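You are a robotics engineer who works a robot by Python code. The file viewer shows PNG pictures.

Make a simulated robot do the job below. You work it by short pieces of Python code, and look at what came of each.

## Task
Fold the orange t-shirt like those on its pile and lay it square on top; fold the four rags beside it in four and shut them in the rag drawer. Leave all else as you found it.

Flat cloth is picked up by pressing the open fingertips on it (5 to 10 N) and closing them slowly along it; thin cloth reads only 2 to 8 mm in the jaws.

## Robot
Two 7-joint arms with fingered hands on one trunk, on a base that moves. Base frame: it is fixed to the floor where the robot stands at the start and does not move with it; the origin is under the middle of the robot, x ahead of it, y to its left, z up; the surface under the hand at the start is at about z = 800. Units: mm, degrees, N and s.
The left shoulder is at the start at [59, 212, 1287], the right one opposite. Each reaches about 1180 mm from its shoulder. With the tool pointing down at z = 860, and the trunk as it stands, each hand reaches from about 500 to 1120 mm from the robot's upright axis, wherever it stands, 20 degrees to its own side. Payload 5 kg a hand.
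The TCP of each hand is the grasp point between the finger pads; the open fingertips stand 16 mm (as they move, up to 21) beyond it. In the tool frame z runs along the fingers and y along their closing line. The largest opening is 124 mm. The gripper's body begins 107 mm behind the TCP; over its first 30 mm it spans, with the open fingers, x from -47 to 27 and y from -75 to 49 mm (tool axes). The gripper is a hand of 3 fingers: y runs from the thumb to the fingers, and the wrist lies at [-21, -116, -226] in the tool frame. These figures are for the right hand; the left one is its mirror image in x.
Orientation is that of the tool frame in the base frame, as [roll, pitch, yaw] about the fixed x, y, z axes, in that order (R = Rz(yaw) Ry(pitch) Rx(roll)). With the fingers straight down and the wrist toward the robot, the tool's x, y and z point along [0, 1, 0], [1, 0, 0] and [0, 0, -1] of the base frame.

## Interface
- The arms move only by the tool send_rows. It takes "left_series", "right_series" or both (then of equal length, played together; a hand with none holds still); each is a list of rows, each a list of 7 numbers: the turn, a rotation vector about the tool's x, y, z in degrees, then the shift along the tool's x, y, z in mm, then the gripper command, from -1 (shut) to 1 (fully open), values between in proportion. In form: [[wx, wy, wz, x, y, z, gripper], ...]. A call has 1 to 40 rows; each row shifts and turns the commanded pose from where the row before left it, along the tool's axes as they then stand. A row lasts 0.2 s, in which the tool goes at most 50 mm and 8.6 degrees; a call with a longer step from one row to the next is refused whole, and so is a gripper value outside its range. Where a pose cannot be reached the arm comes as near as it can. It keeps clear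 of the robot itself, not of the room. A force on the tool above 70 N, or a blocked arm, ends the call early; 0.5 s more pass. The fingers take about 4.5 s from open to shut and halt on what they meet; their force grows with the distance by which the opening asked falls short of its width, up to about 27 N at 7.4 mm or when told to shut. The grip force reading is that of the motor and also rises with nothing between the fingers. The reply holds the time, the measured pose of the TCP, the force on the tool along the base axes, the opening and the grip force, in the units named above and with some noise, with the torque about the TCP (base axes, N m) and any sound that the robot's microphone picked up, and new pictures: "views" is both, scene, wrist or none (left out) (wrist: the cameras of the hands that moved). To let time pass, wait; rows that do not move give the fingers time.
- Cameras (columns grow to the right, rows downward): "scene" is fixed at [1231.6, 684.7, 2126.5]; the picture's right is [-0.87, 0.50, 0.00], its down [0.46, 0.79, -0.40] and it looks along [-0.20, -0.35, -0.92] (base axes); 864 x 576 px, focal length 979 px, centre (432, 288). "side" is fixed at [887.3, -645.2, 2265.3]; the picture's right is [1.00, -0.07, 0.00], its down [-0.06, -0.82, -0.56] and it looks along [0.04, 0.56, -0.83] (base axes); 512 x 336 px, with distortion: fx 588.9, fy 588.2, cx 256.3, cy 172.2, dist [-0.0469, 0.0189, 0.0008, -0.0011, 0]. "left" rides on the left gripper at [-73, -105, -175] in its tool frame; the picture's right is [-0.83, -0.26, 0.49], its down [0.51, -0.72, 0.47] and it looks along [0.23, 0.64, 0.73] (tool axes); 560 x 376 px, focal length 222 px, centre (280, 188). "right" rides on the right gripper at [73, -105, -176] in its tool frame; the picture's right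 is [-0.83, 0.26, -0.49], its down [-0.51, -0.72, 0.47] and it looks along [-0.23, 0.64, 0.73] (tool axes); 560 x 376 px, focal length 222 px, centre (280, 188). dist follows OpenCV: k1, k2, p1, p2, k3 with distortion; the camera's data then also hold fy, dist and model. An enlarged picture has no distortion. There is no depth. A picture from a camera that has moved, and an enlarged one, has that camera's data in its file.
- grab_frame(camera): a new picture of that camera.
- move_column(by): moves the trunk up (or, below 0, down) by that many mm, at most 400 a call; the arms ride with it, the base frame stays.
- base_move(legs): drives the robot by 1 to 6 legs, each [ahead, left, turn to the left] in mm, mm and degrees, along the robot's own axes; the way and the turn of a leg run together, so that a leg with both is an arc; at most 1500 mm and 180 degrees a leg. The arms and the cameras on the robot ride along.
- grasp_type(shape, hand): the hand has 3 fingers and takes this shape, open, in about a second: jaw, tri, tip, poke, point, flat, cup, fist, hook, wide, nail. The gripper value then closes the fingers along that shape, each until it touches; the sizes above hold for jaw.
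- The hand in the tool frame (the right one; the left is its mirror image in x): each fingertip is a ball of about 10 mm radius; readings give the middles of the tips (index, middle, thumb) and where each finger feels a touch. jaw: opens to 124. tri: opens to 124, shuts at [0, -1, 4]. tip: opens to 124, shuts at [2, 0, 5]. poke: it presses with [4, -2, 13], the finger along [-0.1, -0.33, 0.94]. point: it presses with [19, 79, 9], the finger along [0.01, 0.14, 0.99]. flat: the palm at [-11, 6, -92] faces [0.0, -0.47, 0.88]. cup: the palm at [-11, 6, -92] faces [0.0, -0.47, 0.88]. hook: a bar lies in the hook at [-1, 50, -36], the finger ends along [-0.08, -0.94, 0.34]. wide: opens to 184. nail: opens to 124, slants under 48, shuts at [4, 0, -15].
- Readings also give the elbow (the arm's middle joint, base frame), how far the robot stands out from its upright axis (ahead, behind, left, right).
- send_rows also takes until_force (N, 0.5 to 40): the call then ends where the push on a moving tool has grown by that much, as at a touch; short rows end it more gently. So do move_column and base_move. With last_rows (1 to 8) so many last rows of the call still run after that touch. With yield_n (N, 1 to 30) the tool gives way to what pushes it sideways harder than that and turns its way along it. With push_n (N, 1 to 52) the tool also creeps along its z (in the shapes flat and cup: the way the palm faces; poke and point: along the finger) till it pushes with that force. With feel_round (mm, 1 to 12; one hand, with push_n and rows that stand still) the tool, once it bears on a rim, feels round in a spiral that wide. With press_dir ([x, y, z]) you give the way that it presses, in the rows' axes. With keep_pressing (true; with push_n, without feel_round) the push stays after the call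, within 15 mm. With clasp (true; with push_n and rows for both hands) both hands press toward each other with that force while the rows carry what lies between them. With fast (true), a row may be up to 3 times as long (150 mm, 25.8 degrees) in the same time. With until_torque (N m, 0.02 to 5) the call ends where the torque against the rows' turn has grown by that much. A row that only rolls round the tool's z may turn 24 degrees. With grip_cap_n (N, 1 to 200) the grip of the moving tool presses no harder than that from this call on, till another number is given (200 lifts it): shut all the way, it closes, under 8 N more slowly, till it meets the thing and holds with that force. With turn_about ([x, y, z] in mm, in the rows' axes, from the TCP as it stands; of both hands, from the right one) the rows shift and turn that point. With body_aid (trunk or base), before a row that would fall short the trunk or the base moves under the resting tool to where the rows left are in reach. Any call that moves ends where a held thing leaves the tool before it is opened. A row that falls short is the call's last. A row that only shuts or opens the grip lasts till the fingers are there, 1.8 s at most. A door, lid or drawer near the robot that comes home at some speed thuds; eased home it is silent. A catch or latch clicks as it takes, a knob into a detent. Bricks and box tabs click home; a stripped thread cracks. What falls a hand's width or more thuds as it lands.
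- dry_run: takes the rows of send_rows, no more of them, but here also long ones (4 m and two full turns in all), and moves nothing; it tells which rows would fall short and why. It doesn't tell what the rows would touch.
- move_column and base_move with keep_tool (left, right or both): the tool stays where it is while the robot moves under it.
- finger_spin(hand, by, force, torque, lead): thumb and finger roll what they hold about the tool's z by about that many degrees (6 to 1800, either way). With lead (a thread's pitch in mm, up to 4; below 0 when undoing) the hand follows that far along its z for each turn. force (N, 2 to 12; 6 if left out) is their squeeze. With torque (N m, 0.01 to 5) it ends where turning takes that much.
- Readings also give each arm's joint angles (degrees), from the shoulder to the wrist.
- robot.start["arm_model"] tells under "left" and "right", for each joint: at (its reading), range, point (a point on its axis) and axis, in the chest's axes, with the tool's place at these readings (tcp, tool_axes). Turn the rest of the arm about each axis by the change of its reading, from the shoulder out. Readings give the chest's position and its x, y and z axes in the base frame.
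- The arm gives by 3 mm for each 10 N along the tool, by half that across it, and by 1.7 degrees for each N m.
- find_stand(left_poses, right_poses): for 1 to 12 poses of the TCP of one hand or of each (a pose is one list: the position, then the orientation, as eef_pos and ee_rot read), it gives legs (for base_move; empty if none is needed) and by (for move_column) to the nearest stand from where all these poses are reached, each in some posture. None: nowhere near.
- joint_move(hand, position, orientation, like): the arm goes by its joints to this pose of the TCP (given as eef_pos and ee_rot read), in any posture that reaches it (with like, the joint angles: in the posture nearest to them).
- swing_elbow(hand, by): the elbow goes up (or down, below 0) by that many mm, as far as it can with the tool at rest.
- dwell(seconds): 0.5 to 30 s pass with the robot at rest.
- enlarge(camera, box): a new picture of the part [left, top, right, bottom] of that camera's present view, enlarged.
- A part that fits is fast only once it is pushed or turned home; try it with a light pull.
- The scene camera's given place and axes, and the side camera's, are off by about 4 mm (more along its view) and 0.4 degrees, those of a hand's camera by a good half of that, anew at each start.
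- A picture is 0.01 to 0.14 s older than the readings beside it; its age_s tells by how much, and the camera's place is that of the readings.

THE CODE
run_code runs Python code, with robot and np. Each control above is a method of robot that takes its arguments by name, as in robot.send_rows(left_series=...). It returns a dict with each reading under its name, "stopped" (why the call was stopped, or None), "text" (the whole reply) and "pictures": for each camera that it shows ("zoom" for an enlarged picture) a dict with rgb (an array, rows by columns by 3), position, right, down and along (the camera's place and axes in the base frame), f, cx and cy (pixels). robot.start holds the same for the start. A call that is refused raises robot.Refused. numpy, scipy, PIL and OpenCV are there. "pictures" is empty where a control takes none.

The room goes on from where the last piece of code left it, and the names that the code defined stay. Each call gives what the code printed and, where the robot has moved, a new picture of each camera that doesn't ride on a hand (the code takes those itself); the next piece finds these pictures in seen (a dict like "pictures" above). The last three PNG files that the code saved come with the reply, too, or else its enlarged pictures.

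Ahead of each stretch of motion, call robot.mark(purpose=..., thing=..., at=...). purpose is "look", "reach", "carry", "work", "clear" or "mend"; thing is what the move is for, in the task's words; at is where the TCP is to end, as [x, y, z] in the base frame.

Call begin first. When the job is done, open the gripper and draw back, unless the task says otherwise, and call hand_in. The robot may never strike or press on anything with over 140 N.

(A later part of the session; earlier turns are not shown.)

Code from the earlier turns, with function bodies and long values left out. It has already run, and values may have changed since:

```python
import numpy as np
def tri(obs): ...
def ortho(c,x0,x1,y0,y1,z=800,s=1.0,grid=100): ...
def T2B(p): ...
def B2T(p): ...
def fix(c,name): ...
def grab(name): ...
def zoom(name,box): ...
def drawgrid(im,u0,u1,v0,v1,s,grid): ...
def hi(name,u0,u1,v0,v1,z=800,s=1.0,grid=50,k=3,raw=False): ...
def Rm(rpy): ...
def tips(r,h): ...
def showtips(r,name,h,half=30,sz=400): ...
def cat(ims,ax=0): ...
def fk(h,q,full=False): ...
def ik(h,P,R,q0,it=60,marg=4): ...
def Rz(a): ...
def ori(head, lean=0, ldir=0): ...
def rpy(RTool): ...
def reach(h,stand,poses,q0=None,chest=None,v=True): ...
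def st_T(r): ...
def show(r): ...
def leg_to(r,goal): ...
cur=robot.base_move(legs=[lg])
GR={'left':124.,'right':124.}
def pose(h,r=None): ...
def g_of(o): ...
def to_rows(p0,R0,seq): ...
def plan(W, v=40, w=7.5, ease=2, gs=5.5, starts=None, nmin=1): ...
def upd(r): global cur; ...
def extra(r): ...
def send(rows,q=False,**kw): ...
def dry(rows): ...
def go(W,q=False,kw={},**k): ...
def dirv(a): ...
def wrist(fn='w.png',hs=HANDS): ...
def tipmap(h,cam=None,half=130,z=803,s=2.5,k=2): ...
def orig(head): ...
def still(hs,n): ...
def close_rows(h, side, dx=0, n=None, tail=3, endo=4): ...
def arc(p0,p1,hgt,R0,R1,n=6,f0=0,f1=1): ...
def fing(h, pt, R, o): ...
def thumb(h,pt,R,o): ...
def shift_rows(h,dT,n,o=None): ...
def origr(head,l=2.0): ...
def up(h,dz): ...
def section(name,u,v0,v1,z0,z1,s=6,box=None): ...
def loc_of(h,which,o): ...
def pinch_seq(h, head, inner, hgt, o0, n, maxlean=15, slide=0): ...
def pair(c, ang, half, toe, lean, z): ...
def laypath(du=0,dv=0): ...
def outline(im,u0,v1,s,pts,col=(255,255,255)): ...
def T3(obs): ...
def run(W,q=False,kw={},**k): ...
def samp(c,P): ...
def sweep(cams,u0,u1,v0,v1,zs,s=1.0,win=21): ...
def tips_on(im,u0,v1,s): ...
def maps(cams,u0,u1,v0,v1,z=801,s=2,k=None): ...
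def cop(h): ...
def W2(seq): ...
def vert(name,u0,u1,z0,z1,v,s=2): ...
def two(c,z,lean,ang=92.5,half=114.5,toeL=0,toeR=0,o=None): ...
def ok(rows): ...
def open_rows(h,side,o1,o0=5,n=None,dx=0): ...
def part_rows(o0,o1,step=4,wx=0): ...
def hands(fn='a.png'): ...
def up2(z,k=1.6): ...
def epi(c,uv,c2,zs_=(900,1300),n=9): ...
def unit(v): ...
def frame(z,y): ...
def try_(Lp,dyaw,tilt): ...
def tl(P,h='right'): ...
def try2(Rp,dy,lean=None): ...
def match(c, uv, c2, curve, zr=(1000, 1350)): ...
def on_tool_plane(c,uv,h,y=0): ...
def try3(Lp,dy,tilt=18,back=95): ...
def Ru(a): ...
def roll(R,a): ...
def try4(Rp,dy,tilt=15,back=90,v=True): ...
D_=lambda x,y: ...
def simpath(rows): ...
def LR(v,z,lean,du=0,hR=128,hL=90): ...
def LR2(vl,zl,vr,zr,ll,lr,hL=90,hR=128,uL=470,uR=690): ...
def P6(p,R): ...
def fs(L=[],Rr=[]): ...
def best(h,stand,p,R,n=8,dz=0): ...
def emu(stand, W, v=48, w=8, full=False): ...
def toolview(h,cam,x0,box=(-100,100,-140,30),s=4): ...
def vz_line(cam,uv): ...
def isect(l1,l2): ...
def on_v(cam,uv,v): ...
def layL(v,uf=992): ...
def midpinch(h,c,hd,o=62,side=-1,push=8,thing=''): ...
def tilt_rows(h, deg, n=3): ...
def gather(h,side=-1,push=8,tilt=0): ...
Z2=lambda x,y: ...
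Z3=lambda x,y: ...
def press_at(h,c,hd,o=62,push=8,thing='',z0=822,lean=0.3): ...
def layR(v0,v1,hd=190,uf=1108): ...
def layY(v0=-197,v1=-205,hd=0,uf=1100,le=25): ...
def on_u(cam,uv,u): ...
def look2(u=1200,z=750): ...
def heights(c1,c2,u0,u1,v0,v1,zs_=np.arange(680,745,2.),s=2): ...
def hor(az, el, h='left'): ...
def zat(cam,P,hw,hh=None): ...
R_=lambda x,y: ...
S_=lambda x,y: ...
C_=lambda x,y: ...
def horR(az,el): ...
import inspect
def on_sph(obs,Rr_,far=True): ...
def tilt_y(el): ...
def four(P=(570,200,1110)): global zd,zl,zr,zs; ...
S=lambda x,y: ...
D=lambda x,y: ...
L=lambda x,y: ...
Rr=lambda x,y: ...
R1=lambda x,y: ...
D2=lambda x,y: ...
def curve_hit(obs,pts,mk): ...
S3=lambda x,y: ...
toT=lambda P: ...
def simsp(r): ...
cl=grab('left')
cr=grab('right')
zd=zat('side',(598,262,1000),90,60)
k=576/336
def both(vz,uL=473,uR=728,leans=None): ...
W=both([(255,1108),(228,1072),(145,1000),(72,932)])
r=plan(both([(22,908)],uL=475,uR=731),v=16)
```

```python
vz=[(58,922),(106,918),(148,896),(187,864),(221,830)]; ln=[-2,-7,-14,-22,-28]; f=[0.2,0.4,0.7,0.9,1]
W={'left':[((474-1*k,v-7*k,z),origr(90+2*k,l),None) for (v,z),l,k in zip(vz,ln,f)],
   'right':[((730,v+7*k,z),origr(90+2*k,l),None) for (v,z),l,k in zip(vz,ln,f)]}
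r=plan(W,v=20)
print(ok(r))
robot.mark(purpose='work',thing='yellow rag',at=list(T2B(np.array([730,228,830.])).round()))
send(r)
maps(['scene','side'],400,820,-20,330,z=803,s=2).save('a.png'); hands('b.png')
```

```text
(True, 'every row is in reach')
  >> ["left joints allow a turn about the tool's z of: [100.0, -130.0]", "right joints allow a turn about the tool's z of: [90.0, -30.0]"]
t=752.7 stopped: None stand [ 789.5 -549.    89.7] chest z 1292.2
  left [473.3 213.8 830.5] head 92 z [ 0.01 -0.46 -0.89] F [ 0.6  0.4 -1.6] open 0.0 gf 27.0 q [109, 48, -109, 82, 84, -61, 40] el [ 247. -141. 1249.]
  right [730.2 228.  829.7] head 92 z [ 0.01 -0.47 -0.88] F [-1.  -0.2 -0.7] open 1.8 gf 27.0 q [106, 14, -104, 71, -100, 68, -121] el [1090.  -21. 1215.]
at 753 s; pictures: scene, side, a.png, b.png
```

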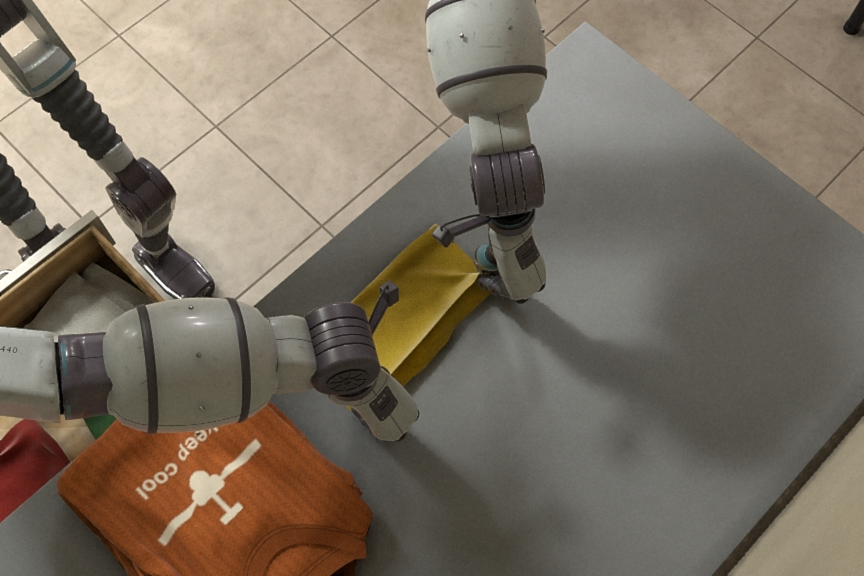

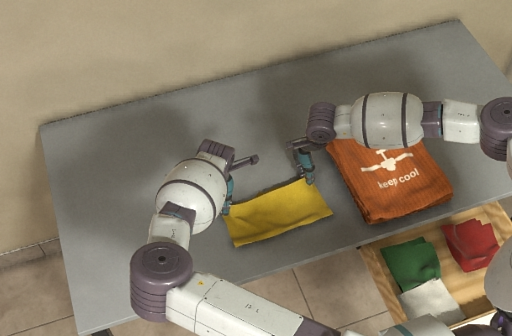

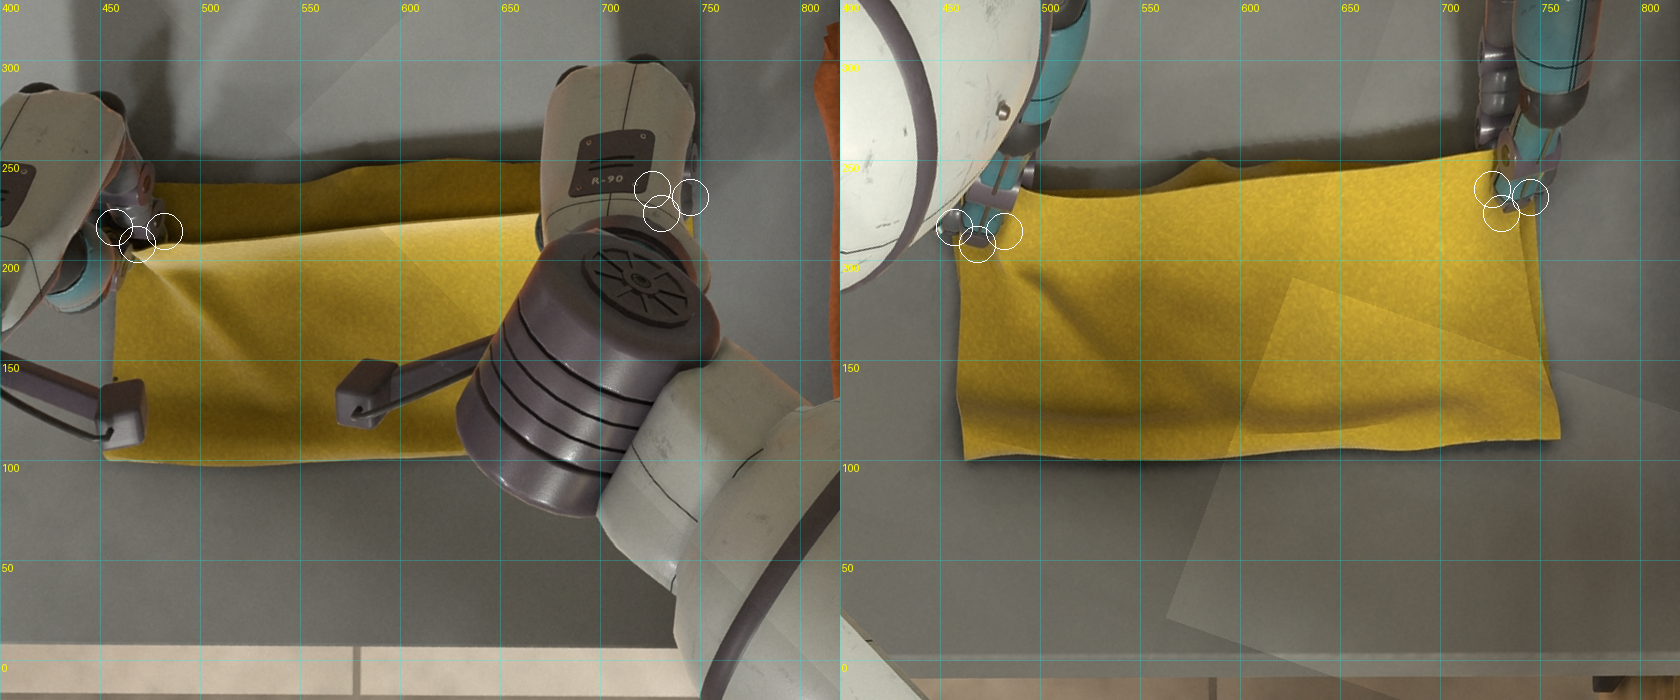

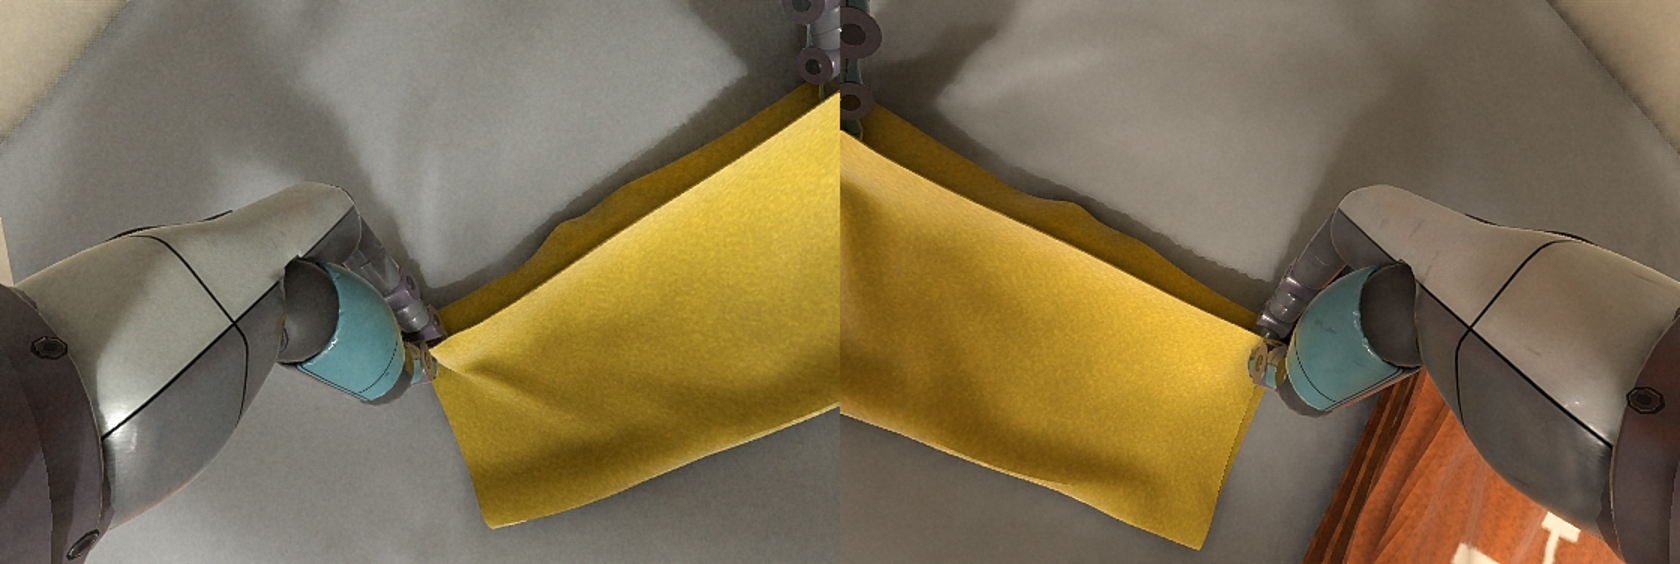

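```python
Rl=origr(92,-28)
r=plan({'left':[((474,224,827),Rl,None)],'right':[((732,237,827),Rl,None)]},v=8,ease=1)
send(r,q=True)
robot.mark(purpose='clear',thing='yellow rag',at=list(T2B(np.array([732,275,880.])).round()))
o={h:open_rows(h,1,18,o0=3) for h in ('left','right')}
send(o,q=True)
pl=pose('left')[0]; pr=pose('right')[0]
r=plan({'left':[(pl+[-2,22,3],Rl,20),(pl+[-8,42,22],Rl,22),(pl+[-30,48,70],origr(92,-18),26)],
        'right':[(pr+[0,22,3],Rl,20),(pr+[0,42,22],Rl,22),(pr+[0,48,70],origr(92,-18),26)]},v=16)
print(ok(r)); send(r)
maps(['scene','side'],400,820,-20,330,z=803,s=2).save('a.png'); hands('b.png')
```

```text
>> ["left joints allow a turn about the tool's z of: [100.0, -120.0]", "right joints allow a turn about the tool's z of: [80.0, -30.0]"]
  >> ["left joints allow a turn about the tool's z of: [100.0, -130.0]", "right joints allow a turn about the tool's z of: [80.0, -30.0]"]
(True, 'every row is in reach')
  >> ["left joints allow a turn about the tool's z of: [100.0, -130.0]", "right joints allow a turn about the tool's z of: [90.0, -40.0]"]
t=757.4 stopped: None stand [ 789.5 -549.    89.7] chest z 1292.0
  left [443.6 265.6 899.9] head 92 z [ 0.01 -0.31 -0.95] F [ 0.4  0.4 -0.8] open 25.7 gf 0.1 q [113, 51, -107, 82, 80, -58, 38] el [ 232. -155. 1275.]
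  right [732.1 279.2 900.7] head 92 z [ 0.02 -0.31 -0.95] F [-0.7 -0.4 -0.6] open 26.0 gf 0.1 q [111, 16, -103, 74, -106, 66, -118] el [1099.  -19. 1257.]
at 757 s; pictures: scene, side, a.png, b.png
```

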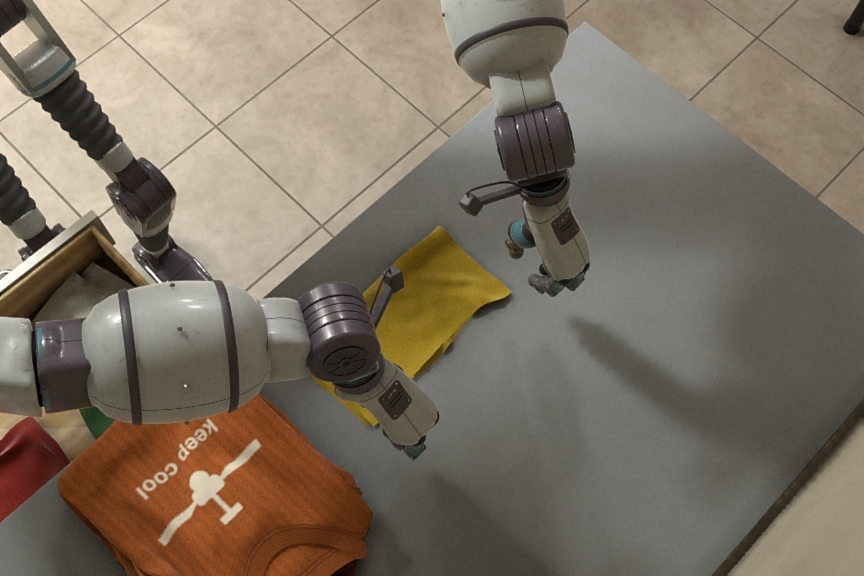

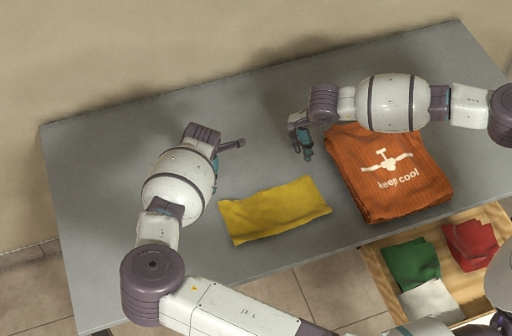

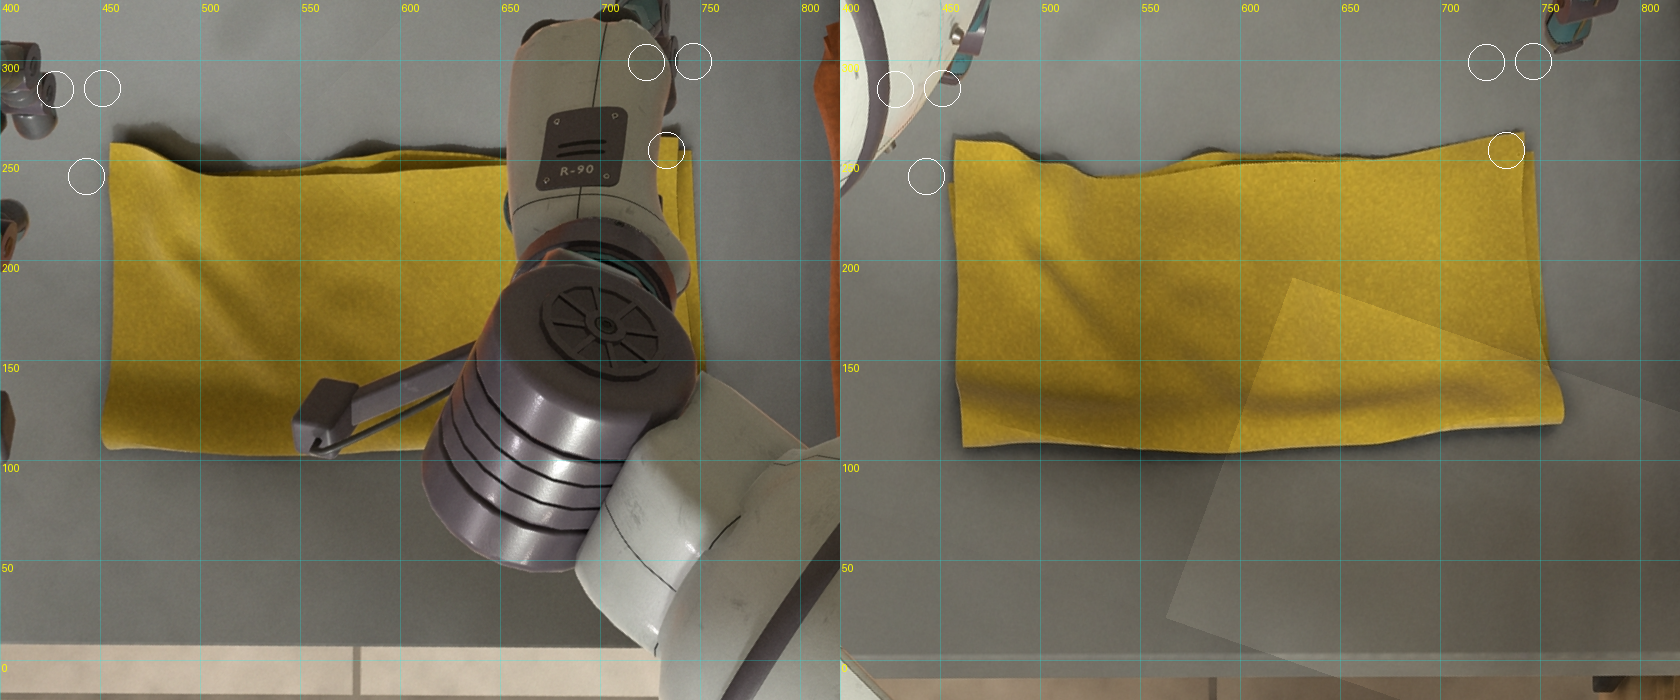

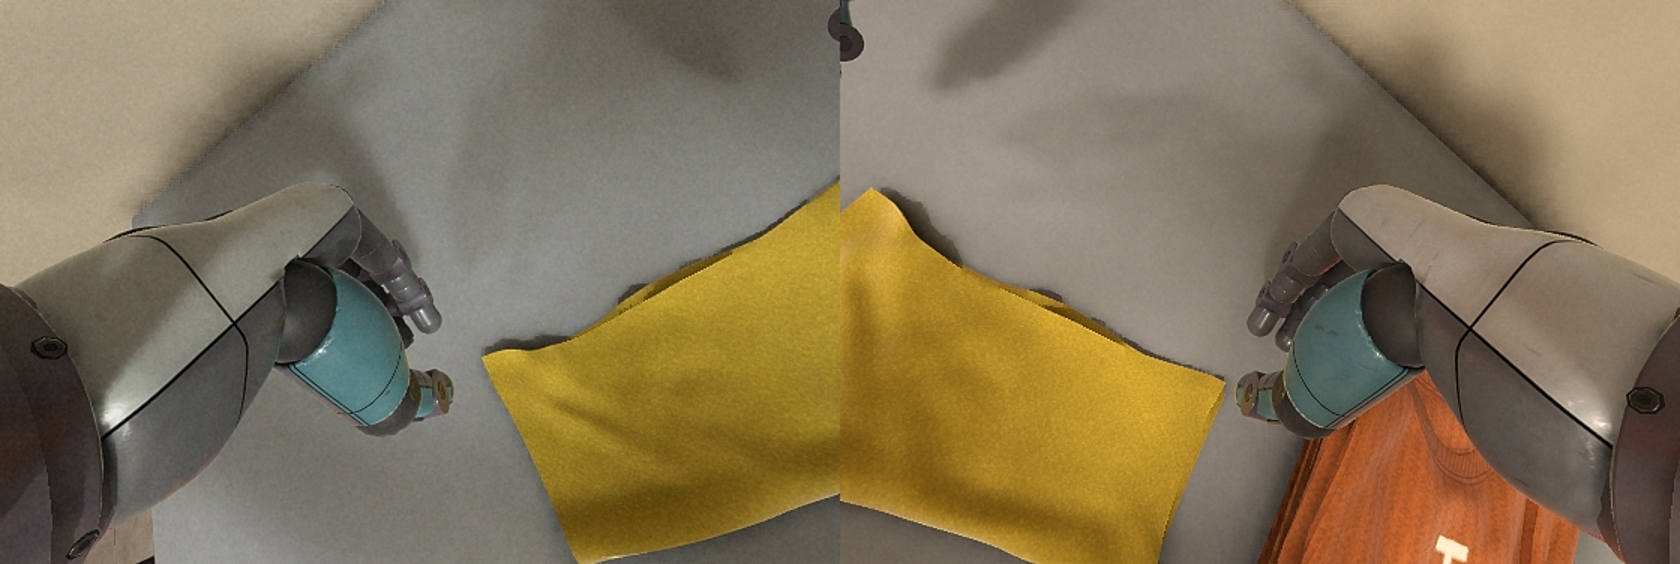

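```python
stand=st_T(cur); q=cur['right_joint angles']
roll=[((700,230,950),origr(45,-25)),((680,190,960),origr(0,-27)),((660,170,960),origr(-45,-27)),((640,160,950),origr(-90,-27)),((620,170,920),origr(-135,-18)),((607,178,860),origr(-178,0)),((607,178,820),origr(-178,0))]
car=[((640,100,1000),ori(182)),((760,-110,1000),ori(184)),((1050,-190,990),ori(187)),((1354,-197,895),ori(190))]+[(p,R) for p,R,_ in layR(-197,-205,hd=190,uf=1100)[1:]]
reach('right',stand,roll+car,q0=q)
print('--- other branch'); reach('right',stand,car,q0=[100,12,-101,73,107,-42,-41])
print(emu(stand,{'right':[(p,R,None) for p,R in roll]},v=48,w=8.5,full=True))
```

```text
right [700 230 950] err 0 0 [ 112.   13. -100.   77. -100.   84.  -70.] elbow [1080.  -20. 1277.]
right [680 190 960] err 0 0 [111.  13. -97.  82. -94.  92. -21.] elbow [1076.  -20. 1270.]
right [660 170 960] err 0 0 [109.  10. -94.  81. -89.  94.  27.] elbow [1050.  -17. 1253.]
right [640 160 950] err 0 0 [107.   7. -92.  78. -86.  90.  71.] elbow [1023.  -17. 1234.]
right [620 170 920] err 0 0 [102.   5. -88.  67. -82.  82. 106.] elbow [1008.  -22. 1199.]
right [607 178 860] err 0 0 [ 93.  14. -84.  74. -86.  56. 140.] elbow [1084.  -48. 1128.]
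right [607 178 820] err 0 0 [ 90.  13. -84.  72. -87.  54. 137.] elbow [1077.  -55. 1108.]
right [ 640  100 1000] err 0 0 [101.  23. -82.  96. -86.  60. 156.] elbow [1161.  -50. 1198.]
right [ 760 -110 1000] err 0 0 [  71.   36.  -54.  133. -102.   81.  168.] elbow [1263. -178. 1037.]
right [1050 -190  990] err 1 0 [ 47.  89. -36. 140. -69.  60. 124.] elbow [1480. -458. 1272.]
right [1354 -197  895] err 0 0 [ 44. 105. -57. 109. -44.  63.  64.] elbow [1471. -513. 1383.]
right [1310 -197  856] err 0 0 [ 42. 102. -57. 112. -48.  58.  68.] elbow [1476. -499. 1356.]
right [1242. -199.  824.] err 0 0 [ 39.  97. -54. 120. -64.  50.  85.] elbow [1480. -484. 1323.]
right [1184. -200.  777.] err 0 0 [ 36.  88. -51. 126. -92.  51. 110.] elbow [1479. -464. 1249.]
right [1132. -203.  734.] err 0 0 [  36.   76.  -53.  130. -116.   61.  129.] elbow [1460. -443. 1154.]
right [1100 -205  716] err 0 0 [  37.   69.  -55.  130. -126.   69.  136.] elbow [1439. -429. 1100.]
--- other branch
right [ 640  100 1000] err 0 0 [ 115.   23. -100.   96.  107.  -46.  -27.] elbow [1159.  -41. 1297.]
right [ 760 -110 1000] err 0 0 [ 122.   43. -109.  133.   91.  -39.   -7.] elbow [1302. -122. 1334.]
right [1050 -190  990] err 1 0 [ 124.   89. -113.  140.  112.  -59.  -57.] elbow [1480. -456. 1280.]
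right [1354 -197  895] err 0 0 [ 122.  104. -118.  108.  119.  -79. -104.] elbow [1473. -577. 1257.]
right [1310 -197  856] err 0 0 [ 120.  101. -123.  112.  118.  -70. -102.] elbow [1476. -558. 1259.]
right [1242. -199.  824.] err 0 0 [ 117.   97. -126.  120.  109.  -59.  -91.] elbow [1480. -526. 1263.]
right [1184. -200.  777.] err 0 0 [ 113.   88. -130.  126.   89.  -48.  -70.] elbow [1479. -452. 1264.]
right [1132. -203.  734.] err 0 0 [ 108.   75. -134.  130.   65.  -45.  -41.] elbow [1458. -350. 1251.]
right [1100 -205  716] err 0 0 [ 105.   67. -133.  130.   54.  -48.  -26.] elbow [1433. -291. 1233.]
(34, 'every row is in reach')
at 757 s; pictures: scene, side
```

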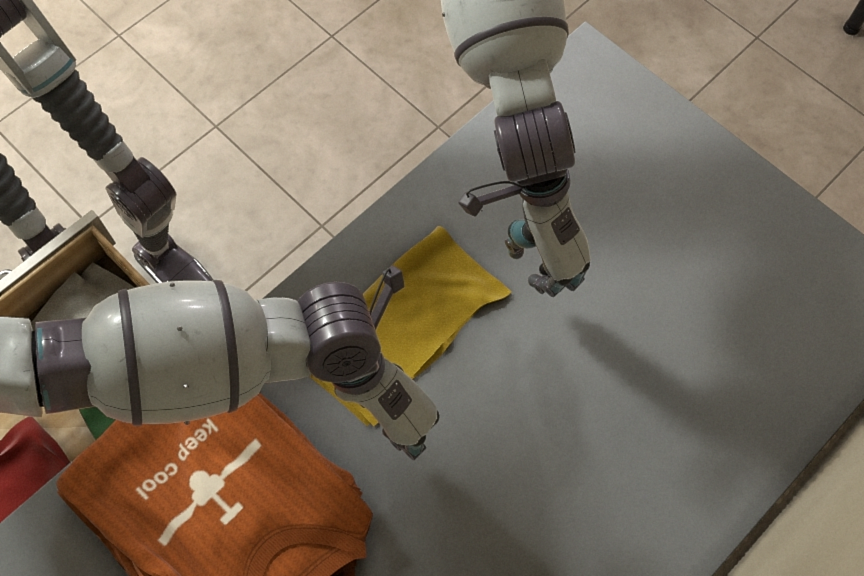

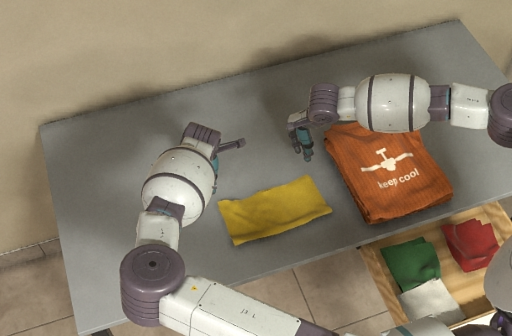

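```python
car=[((607,178,990),ori(182)),((760,130,1085),ori(188)),((1000,30,1085),ori(194)),((1250,-110,1020),ori(194)),((1354,-197,895),ori(190))]+[(p,R) for p,R,_ in layR(-197,-205,hd=190,uf=1100)[1:]]
hnd=[((1070,-210,800),origr(190,-15)),((1200,-270,860),origr(150,0)),((1165,-378,795),origr(110,30)),((1081,-343,717),origr(90,55)),((1081,-190,717),origr(90,55)),((1081,-30,717),origr(90,55))]
reach('right',stand,car+hnd,q0=[100,14,-95,74,-80,50,140])
print('--'); reach('right',stand,hnd,q0=[105,67,-133,130,54,-48,-26])
```

```text
right [607 178 990] err 0 0 [107.  16. -90.  79. -75.  56. 145.] elbow [1100.  -26. 1239.]
right [ 760  130 1085] err 0 0 [112.  34. -86.  95. -67.  65. 139.] elbow [1240.  -77. 1281.]
right [1000   30 1085] err 0 0 [109.  62. -82. 111. -59.  74. 121.] elbow [1410. -243. 1275.]
right [1250 -110 1020] err 0 0 [101.  93. -84. 114. -55.  81.  92.] elbow [1481. -485. 1288.]
right [1354 -197  895] err 0 0 [ 93. 102. -95. 109. -55.  73.  72.] elbow [1477. -558. 1306.]
right [1310 -197  856] err 0 0 [ 91.  99. -98. 112. -57.  65.  75.] elbow [1479. -538. 1298.]
right [1242. -199.  824.] err 0 0 [  89.   96. -100.  120.  -69.   56.   88.] elbow [1481. -511. 1287.]
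right [1184. -200.  777.] err 0 0 [  85.   88. -102.  126.  -91.   49.  110.] elbow [1479. -457. 1258.]
right [1132. -203.  734.] err 0 0 [  83.   78. -105.  130. -115.   51.  135.] elbow [1464. -388. 1214.]
right [1100 -205  716] err 0 0 [  81.   72. -106.  130. -125.   57.  147.] elbow [1446. -346. 1182.]
right [1070 -210  800] err 0 0 [  87.   79. -102.  136. -106.   52.  135.] elbow [1466. -389. 1226.]
right [1200 -270  860] err 0 0 [  86.  113. -105.  136.  -74.   29.  118.] elbow [1456. -636. 1348.]
right [1165 -378  795] err 51 6 [ 107.  143. -143.  135.  -10.   20.   48.] elbow [1305. -865. 1296.]
right [1081 -343  717] err 197 27 [ 108.  143. -143.  137.   19.   19.   25.] elbow [1305. -865. 1287.]
right [1081 -190  717] err 211 25 [ 127.  143. -143.  137.  -34.    9.   82.] elbow [1305. -846. 1169.]
right [1081  -30  717] err 259 26 [ 150.  143. -143.  132. -104.   23.  156.] elbow [1305. -772. 1041.]
--
right [1070 -210  800] err 0 0 [ 115.   76. -133.  136.   75.  -45.  -43.] elbow [1461. -356. 1268.]
right [1200 -270  860] err 0 0 [ 119.  120. -127.  136.   96.  -46.  -56.] elbow [1428. -708. 1240.]
right [1165 -378  795] err 46 8 [ 109.  143. -143.  135.  160.  -19. -122.] elbow [1305. -865. 1282.]
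right [1081 -343  717] err 179 33 [ 115.  143. -143.  138.  160.  -12. -115.] elbow [1305. -863. 1243.]
right [1081 -190  717] err 211 25 [ 127.  143. -143.  137.  145.   -9.  -97.] elbow [1305. -846. 1169.]
right [1081  -30  717] err 259 25 [ 150.  143. -143.  132.   76.  -23.  -24.] elbow [1305. -773. 1041.]
at 757 s; pictures: none, as the robot has not moved
```

```python
c=(605,179)
Wr=[((706,236,948),origr(50,-25),34),((680,195,958),origr(0,-27),42),((660,176,958),origr(-45,-27),50),((642,168,948),origr(-90,-26),58),((622,174,915),origr(-135,-17),66),((c[0],c[1],862),origr(-178,0.3),66)]
Wl=[((410,245,945),origr(91,-10),26),((385,200,975),origr(90,-3),26),((370,160,990),ori(88),26),((365,135,995),ori(87),26),((362,125,997),ori(86),26),((360,120,998),ori(85),26)]
r=plan({'left':Wl,'right':Wr},v=30,w=8.4,gs=5.5); print(len(r['right']),ok(r))
rf=plan({'left':Wl,'right':Wr},v=40,w=13,gs=5.5); print(len(rf['right']))
robot.mark(purpose='reach',thing='yellow rag',at=list(T2B(np.array([c[0],c[1],820.])).round()))
send(r)
cat([tipmap('right',half=170,s=2.2),tipmap('right',cam='left',half=170,s=2.2)],1).save('a.png')
```

```text
35 (True, 'every row is in reach')
24
  >> ["left joints allow a turn about the tool's z of: [200.0, -130.0]", "right joints allow a turn about the tool's z of: [20.0, -320.0]"]
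t=764.8 stopped: None stand [ 789.5 -548.9   89.7] chest z 1291.5
  left [359.2 120.1 998.2] head 85 z [ 0. -0. -1.] F [ 0.4  0.1 -0.5] open 25.7 gf 0.1 q [118, 81, -103, 115, 66, -51, 38] el [ 112. -375. 1285.]
  right [605.  178.8 862.8] head -178 z [-0.   -0.01 -1.  ] F [-0.7 -0.3 -0.4] open 64.5 gf 0.0 q [96, 14, -88, 75, -82, 53, 140] el [1088.  -35. 1148.]
at 765 s; pictures: scene, side, a.png
```

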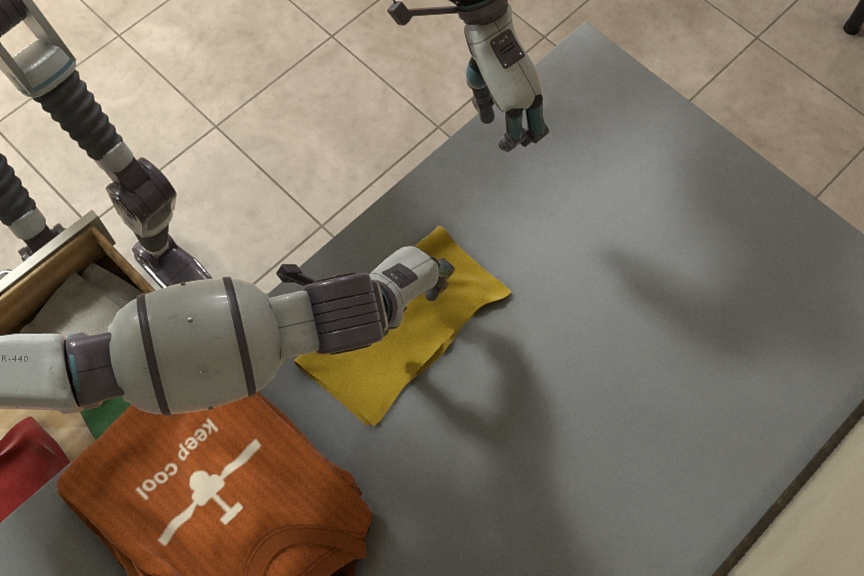

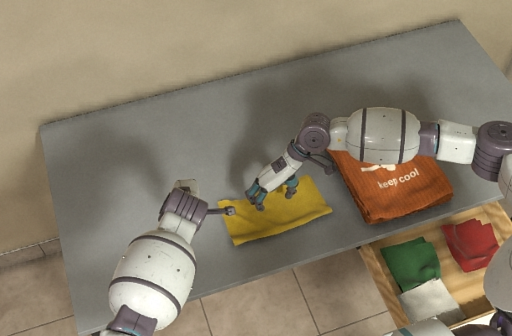

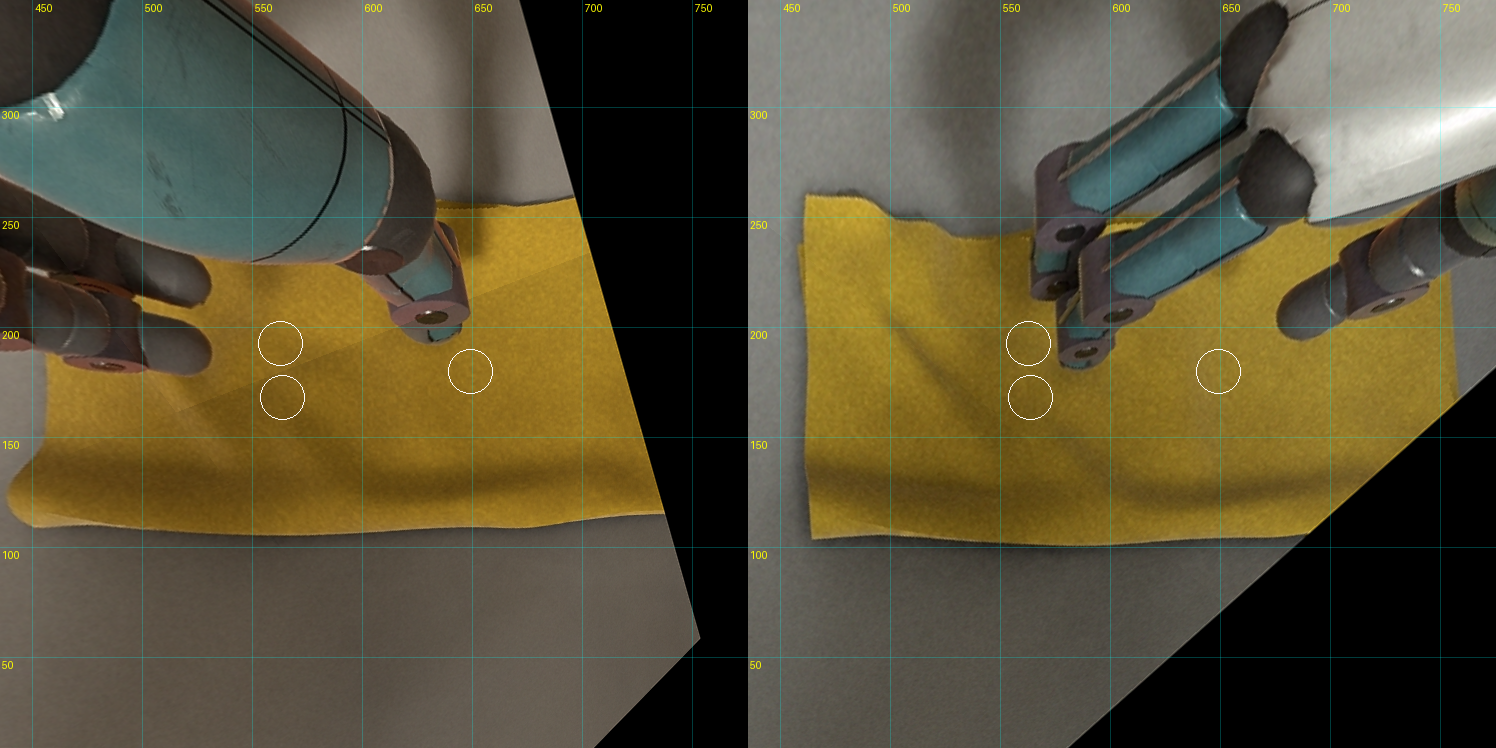

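```python
F,cp=press_at('right',(604,178),182,o=66,thing='yellow rag',z0=823)
print(cur.get('right_touch'))
tipmap('right',cam='left',half=170,s=2.2).save('a.png')
```

```text
>> ["right joints allow a turn about the tool's z of: [20.0, -320.0]"]
  >> ['left_mean force: [-0.08, 0.47, -0.37]', 'right_mean force: [-0.13, -0.68, 4.25]', "right joints allow a turn about the tool's z of: [20.0, -100.0]"]
pressed [603.2 178.1 818.3] [ 0.4 -1.1  9.6] cop -23.8
[None, [-16.2, 47.8, 2.4], None]
at 767 s; pictures: scene, side, a.png
```

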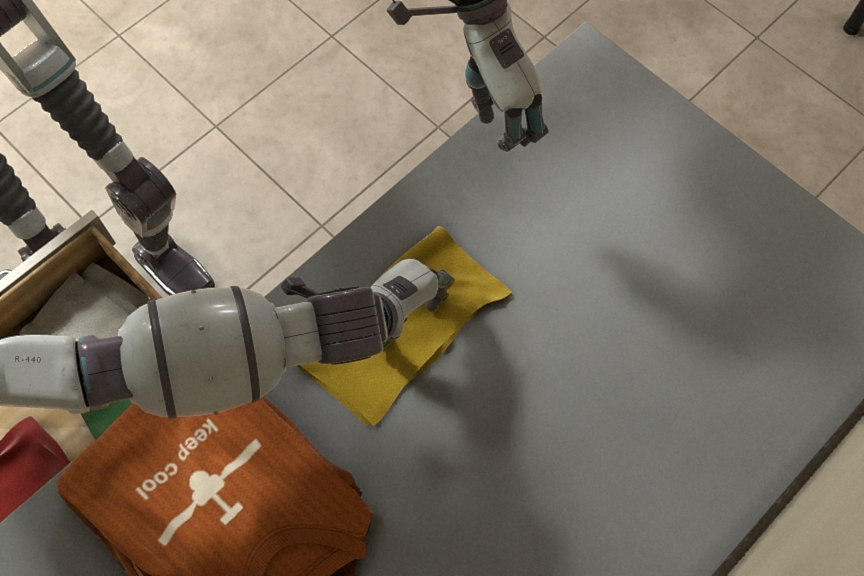

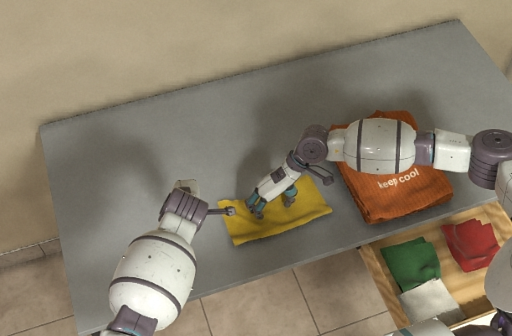

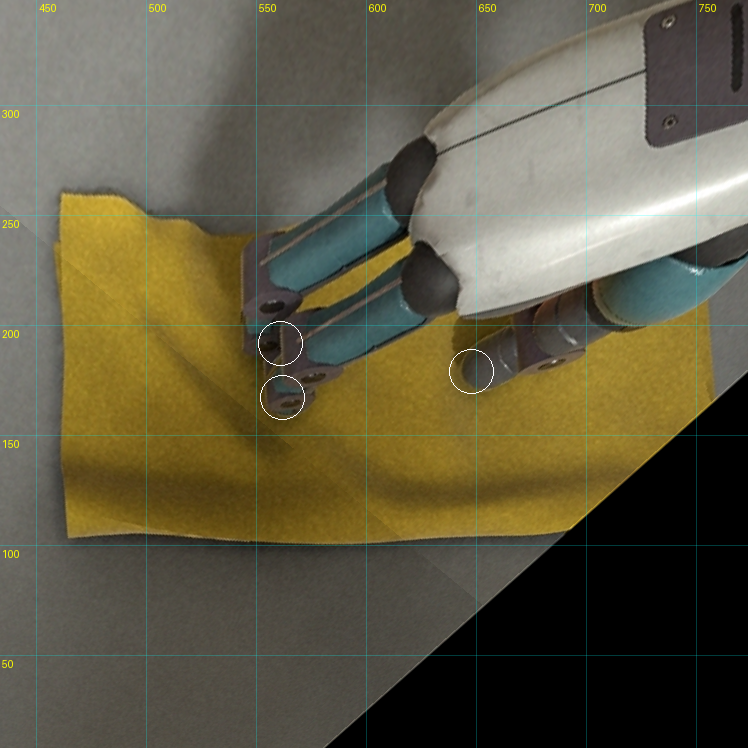

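```python
robot.mark(purpose='work',thing='yellow rag',at=list(T2B(np.array([635,179,818.])).round()))
rws=close_rows('right',-1); tilt=-cp/22
for i in range(2): rws[i][0]=tilt/2
n=len(rws); print(n)
send({'right':rws[:8]},push_n=8); print(cop('right'))
cat([tipmap('right',cam='left',half=170,s=2.2),tipmap('right',cam='scene',half=170,s=2.2,k=3)],1).save('a.png')
```

```text
20
  >> ["right joints allow a turn about the tool's z of: [20.0, -320.0]"]
t=769.5 stopped: None stand [ 789.5 -548.9   89.7] chest z 1292.2
  left [359.4 119.9 998.4] head 85 z [ 0. -0. -1.] F [ 0.1  0.8 -0.3] open 25.7 gf 0.1 q [118, 81, -103, 115, 65, -51, 38] el [ 112. -375. 1286.]
  right [617.8 178.6 817.1] head -178 z [-0.    0.01 -1.  ] F [-1.7 -1.1  6.8] open 32.8 gf 5.5 q [94, 15, -90, 74, -83, 50, 137] el [1091.  -43. 1128.]
17.3
at 770 s; pictures: scene, side, a.png
```

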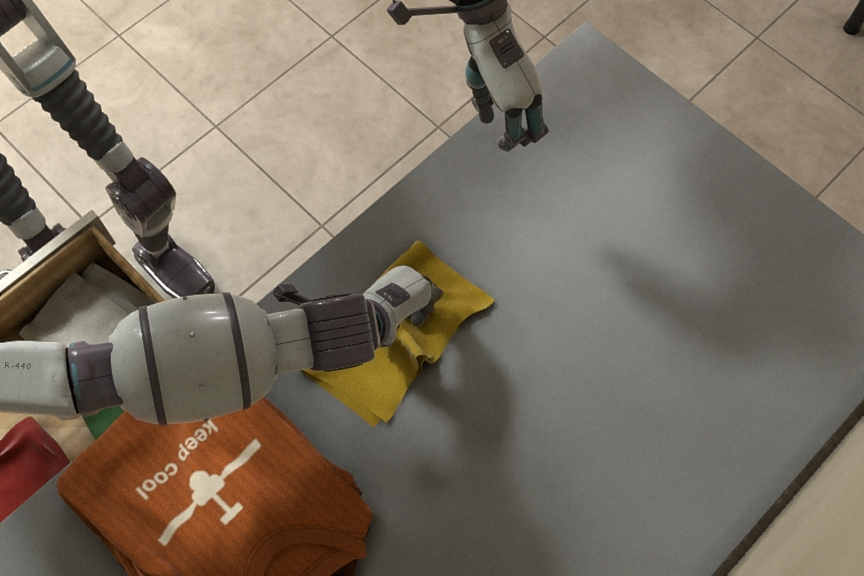

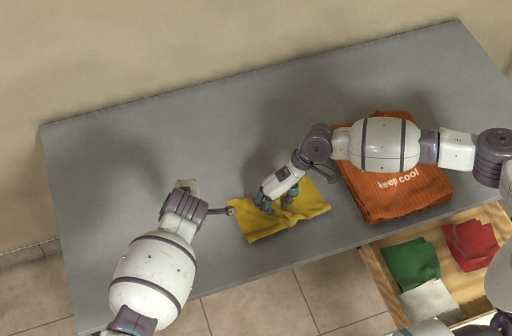

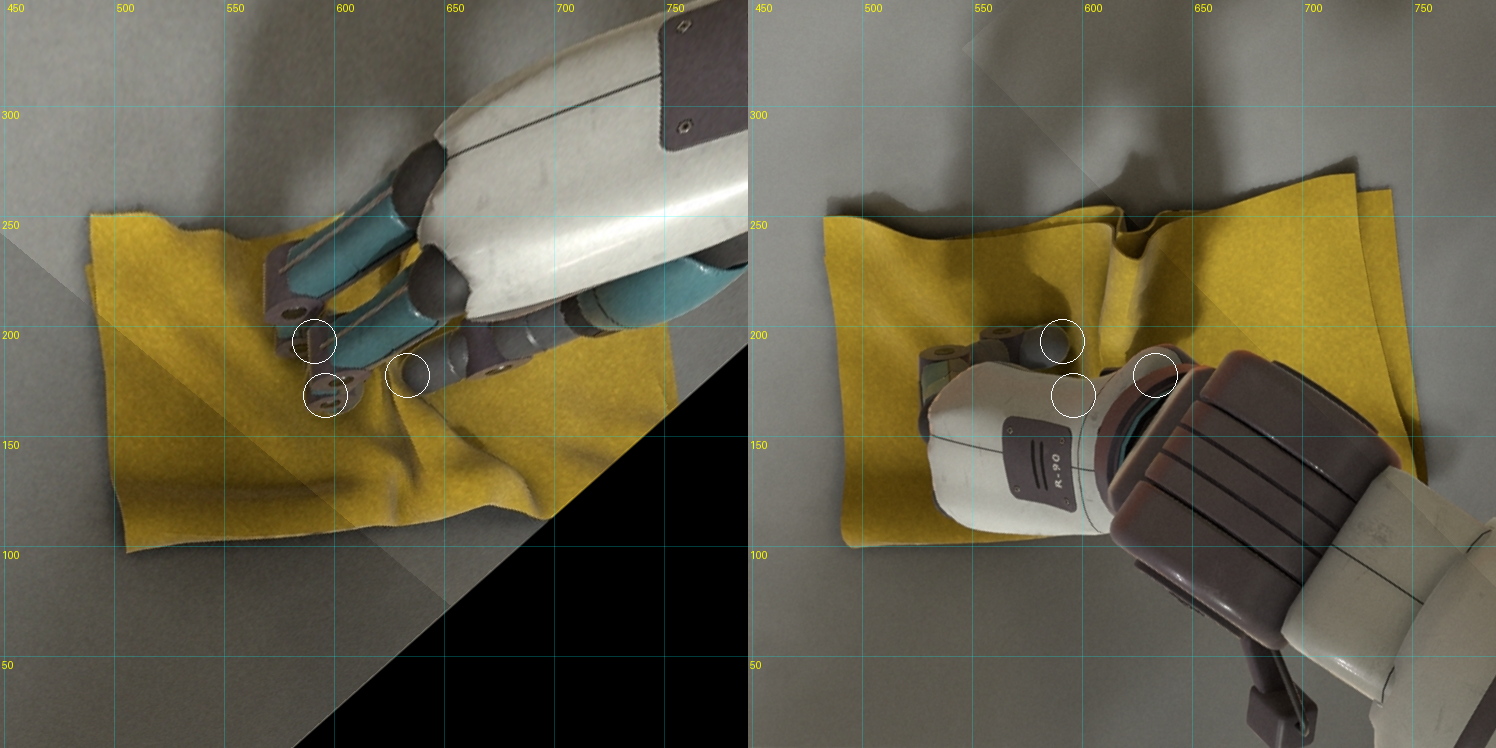

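```python
send({'right':rws[8:]},push_n=8); GR['right']=0
print(cur['right_fingertips'])
p=pose('right')[0]
robot.mark(purpose='work',thing='yellow rag',at=list(T2B(p+[-6,0,55]).round()))
send(plan({'right':[(p+[0,0,15],ori(182),None),(p+[-6,0,55],ori(182),None)]},v=12))
cat([tipmap('right',cam='left',half=170,s=2.2),tipmap('right',cam='scene',half=170,s=2.2,k=3)],1).save('a.png')
cat([up2(zoom('right',[60,60,500,376]),1.5),up2(zat('side',p,60,40),1.65)],1).save('b.png')
```

```text
>> ['left_mean force: [-0.02, 0.49, -0.36]', 'right_mean force: [-1.95, -0.2, 9.24]', "right joints allow a turn about the tool's z of: [20.0, -320.0]"]
t=772.7 stopped: None stand [ 789.5 -548.9   89.7] chest z 1292.2
  left [359.3 119.7 998.6] head 85 z [ 0. -0. -1.] F [ 0.2  0.4 -0.2] open 25.7 gf 0.1 q [118, 81, -103, 115, 65, -51, 38] el [ 113. -375. 1286.]
  right [632.9 179.6 817.6] head -178 z [ 0.    0.01 -1.  ] F [-1.4  0.4  8.7] open 9.0 gf 26.8 q [94, 16, -90, 74, -82, 50, 137] el [1103.  -45. 1129.]
[[9.0, 13.5, 4.5], [-16.6, 13.9, 4.3], [1.3, -6.2, 1.4]]
  >> ["right joints allow a turn about the tool's z of: [20.0, -320.0]"]
t=774.5 stopped: None stand [ 789.5 -548.9   89.7] chest z 1292.0
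  left [359.4 120.  998.5] head 85 z [ 0.   -0.01 -1.  ] F [ 0.   0.1 -0.8] open 25.7 gf 0.0 q [118, 81, -103, 115, 65, -51, 38] el [ 113. -375. 1286.]
  right [627.6 178.6 868.6] head -178 z [ 0. -0. -1.] F [-0.3 -0.4 -0.7] open 8.4 gf 26.9 q [97, 17, -89, 77, -81, 53, 140] el [1107.  -38. 1155.]
at 775 s; pictures: scene, side, a.png, b.png
```

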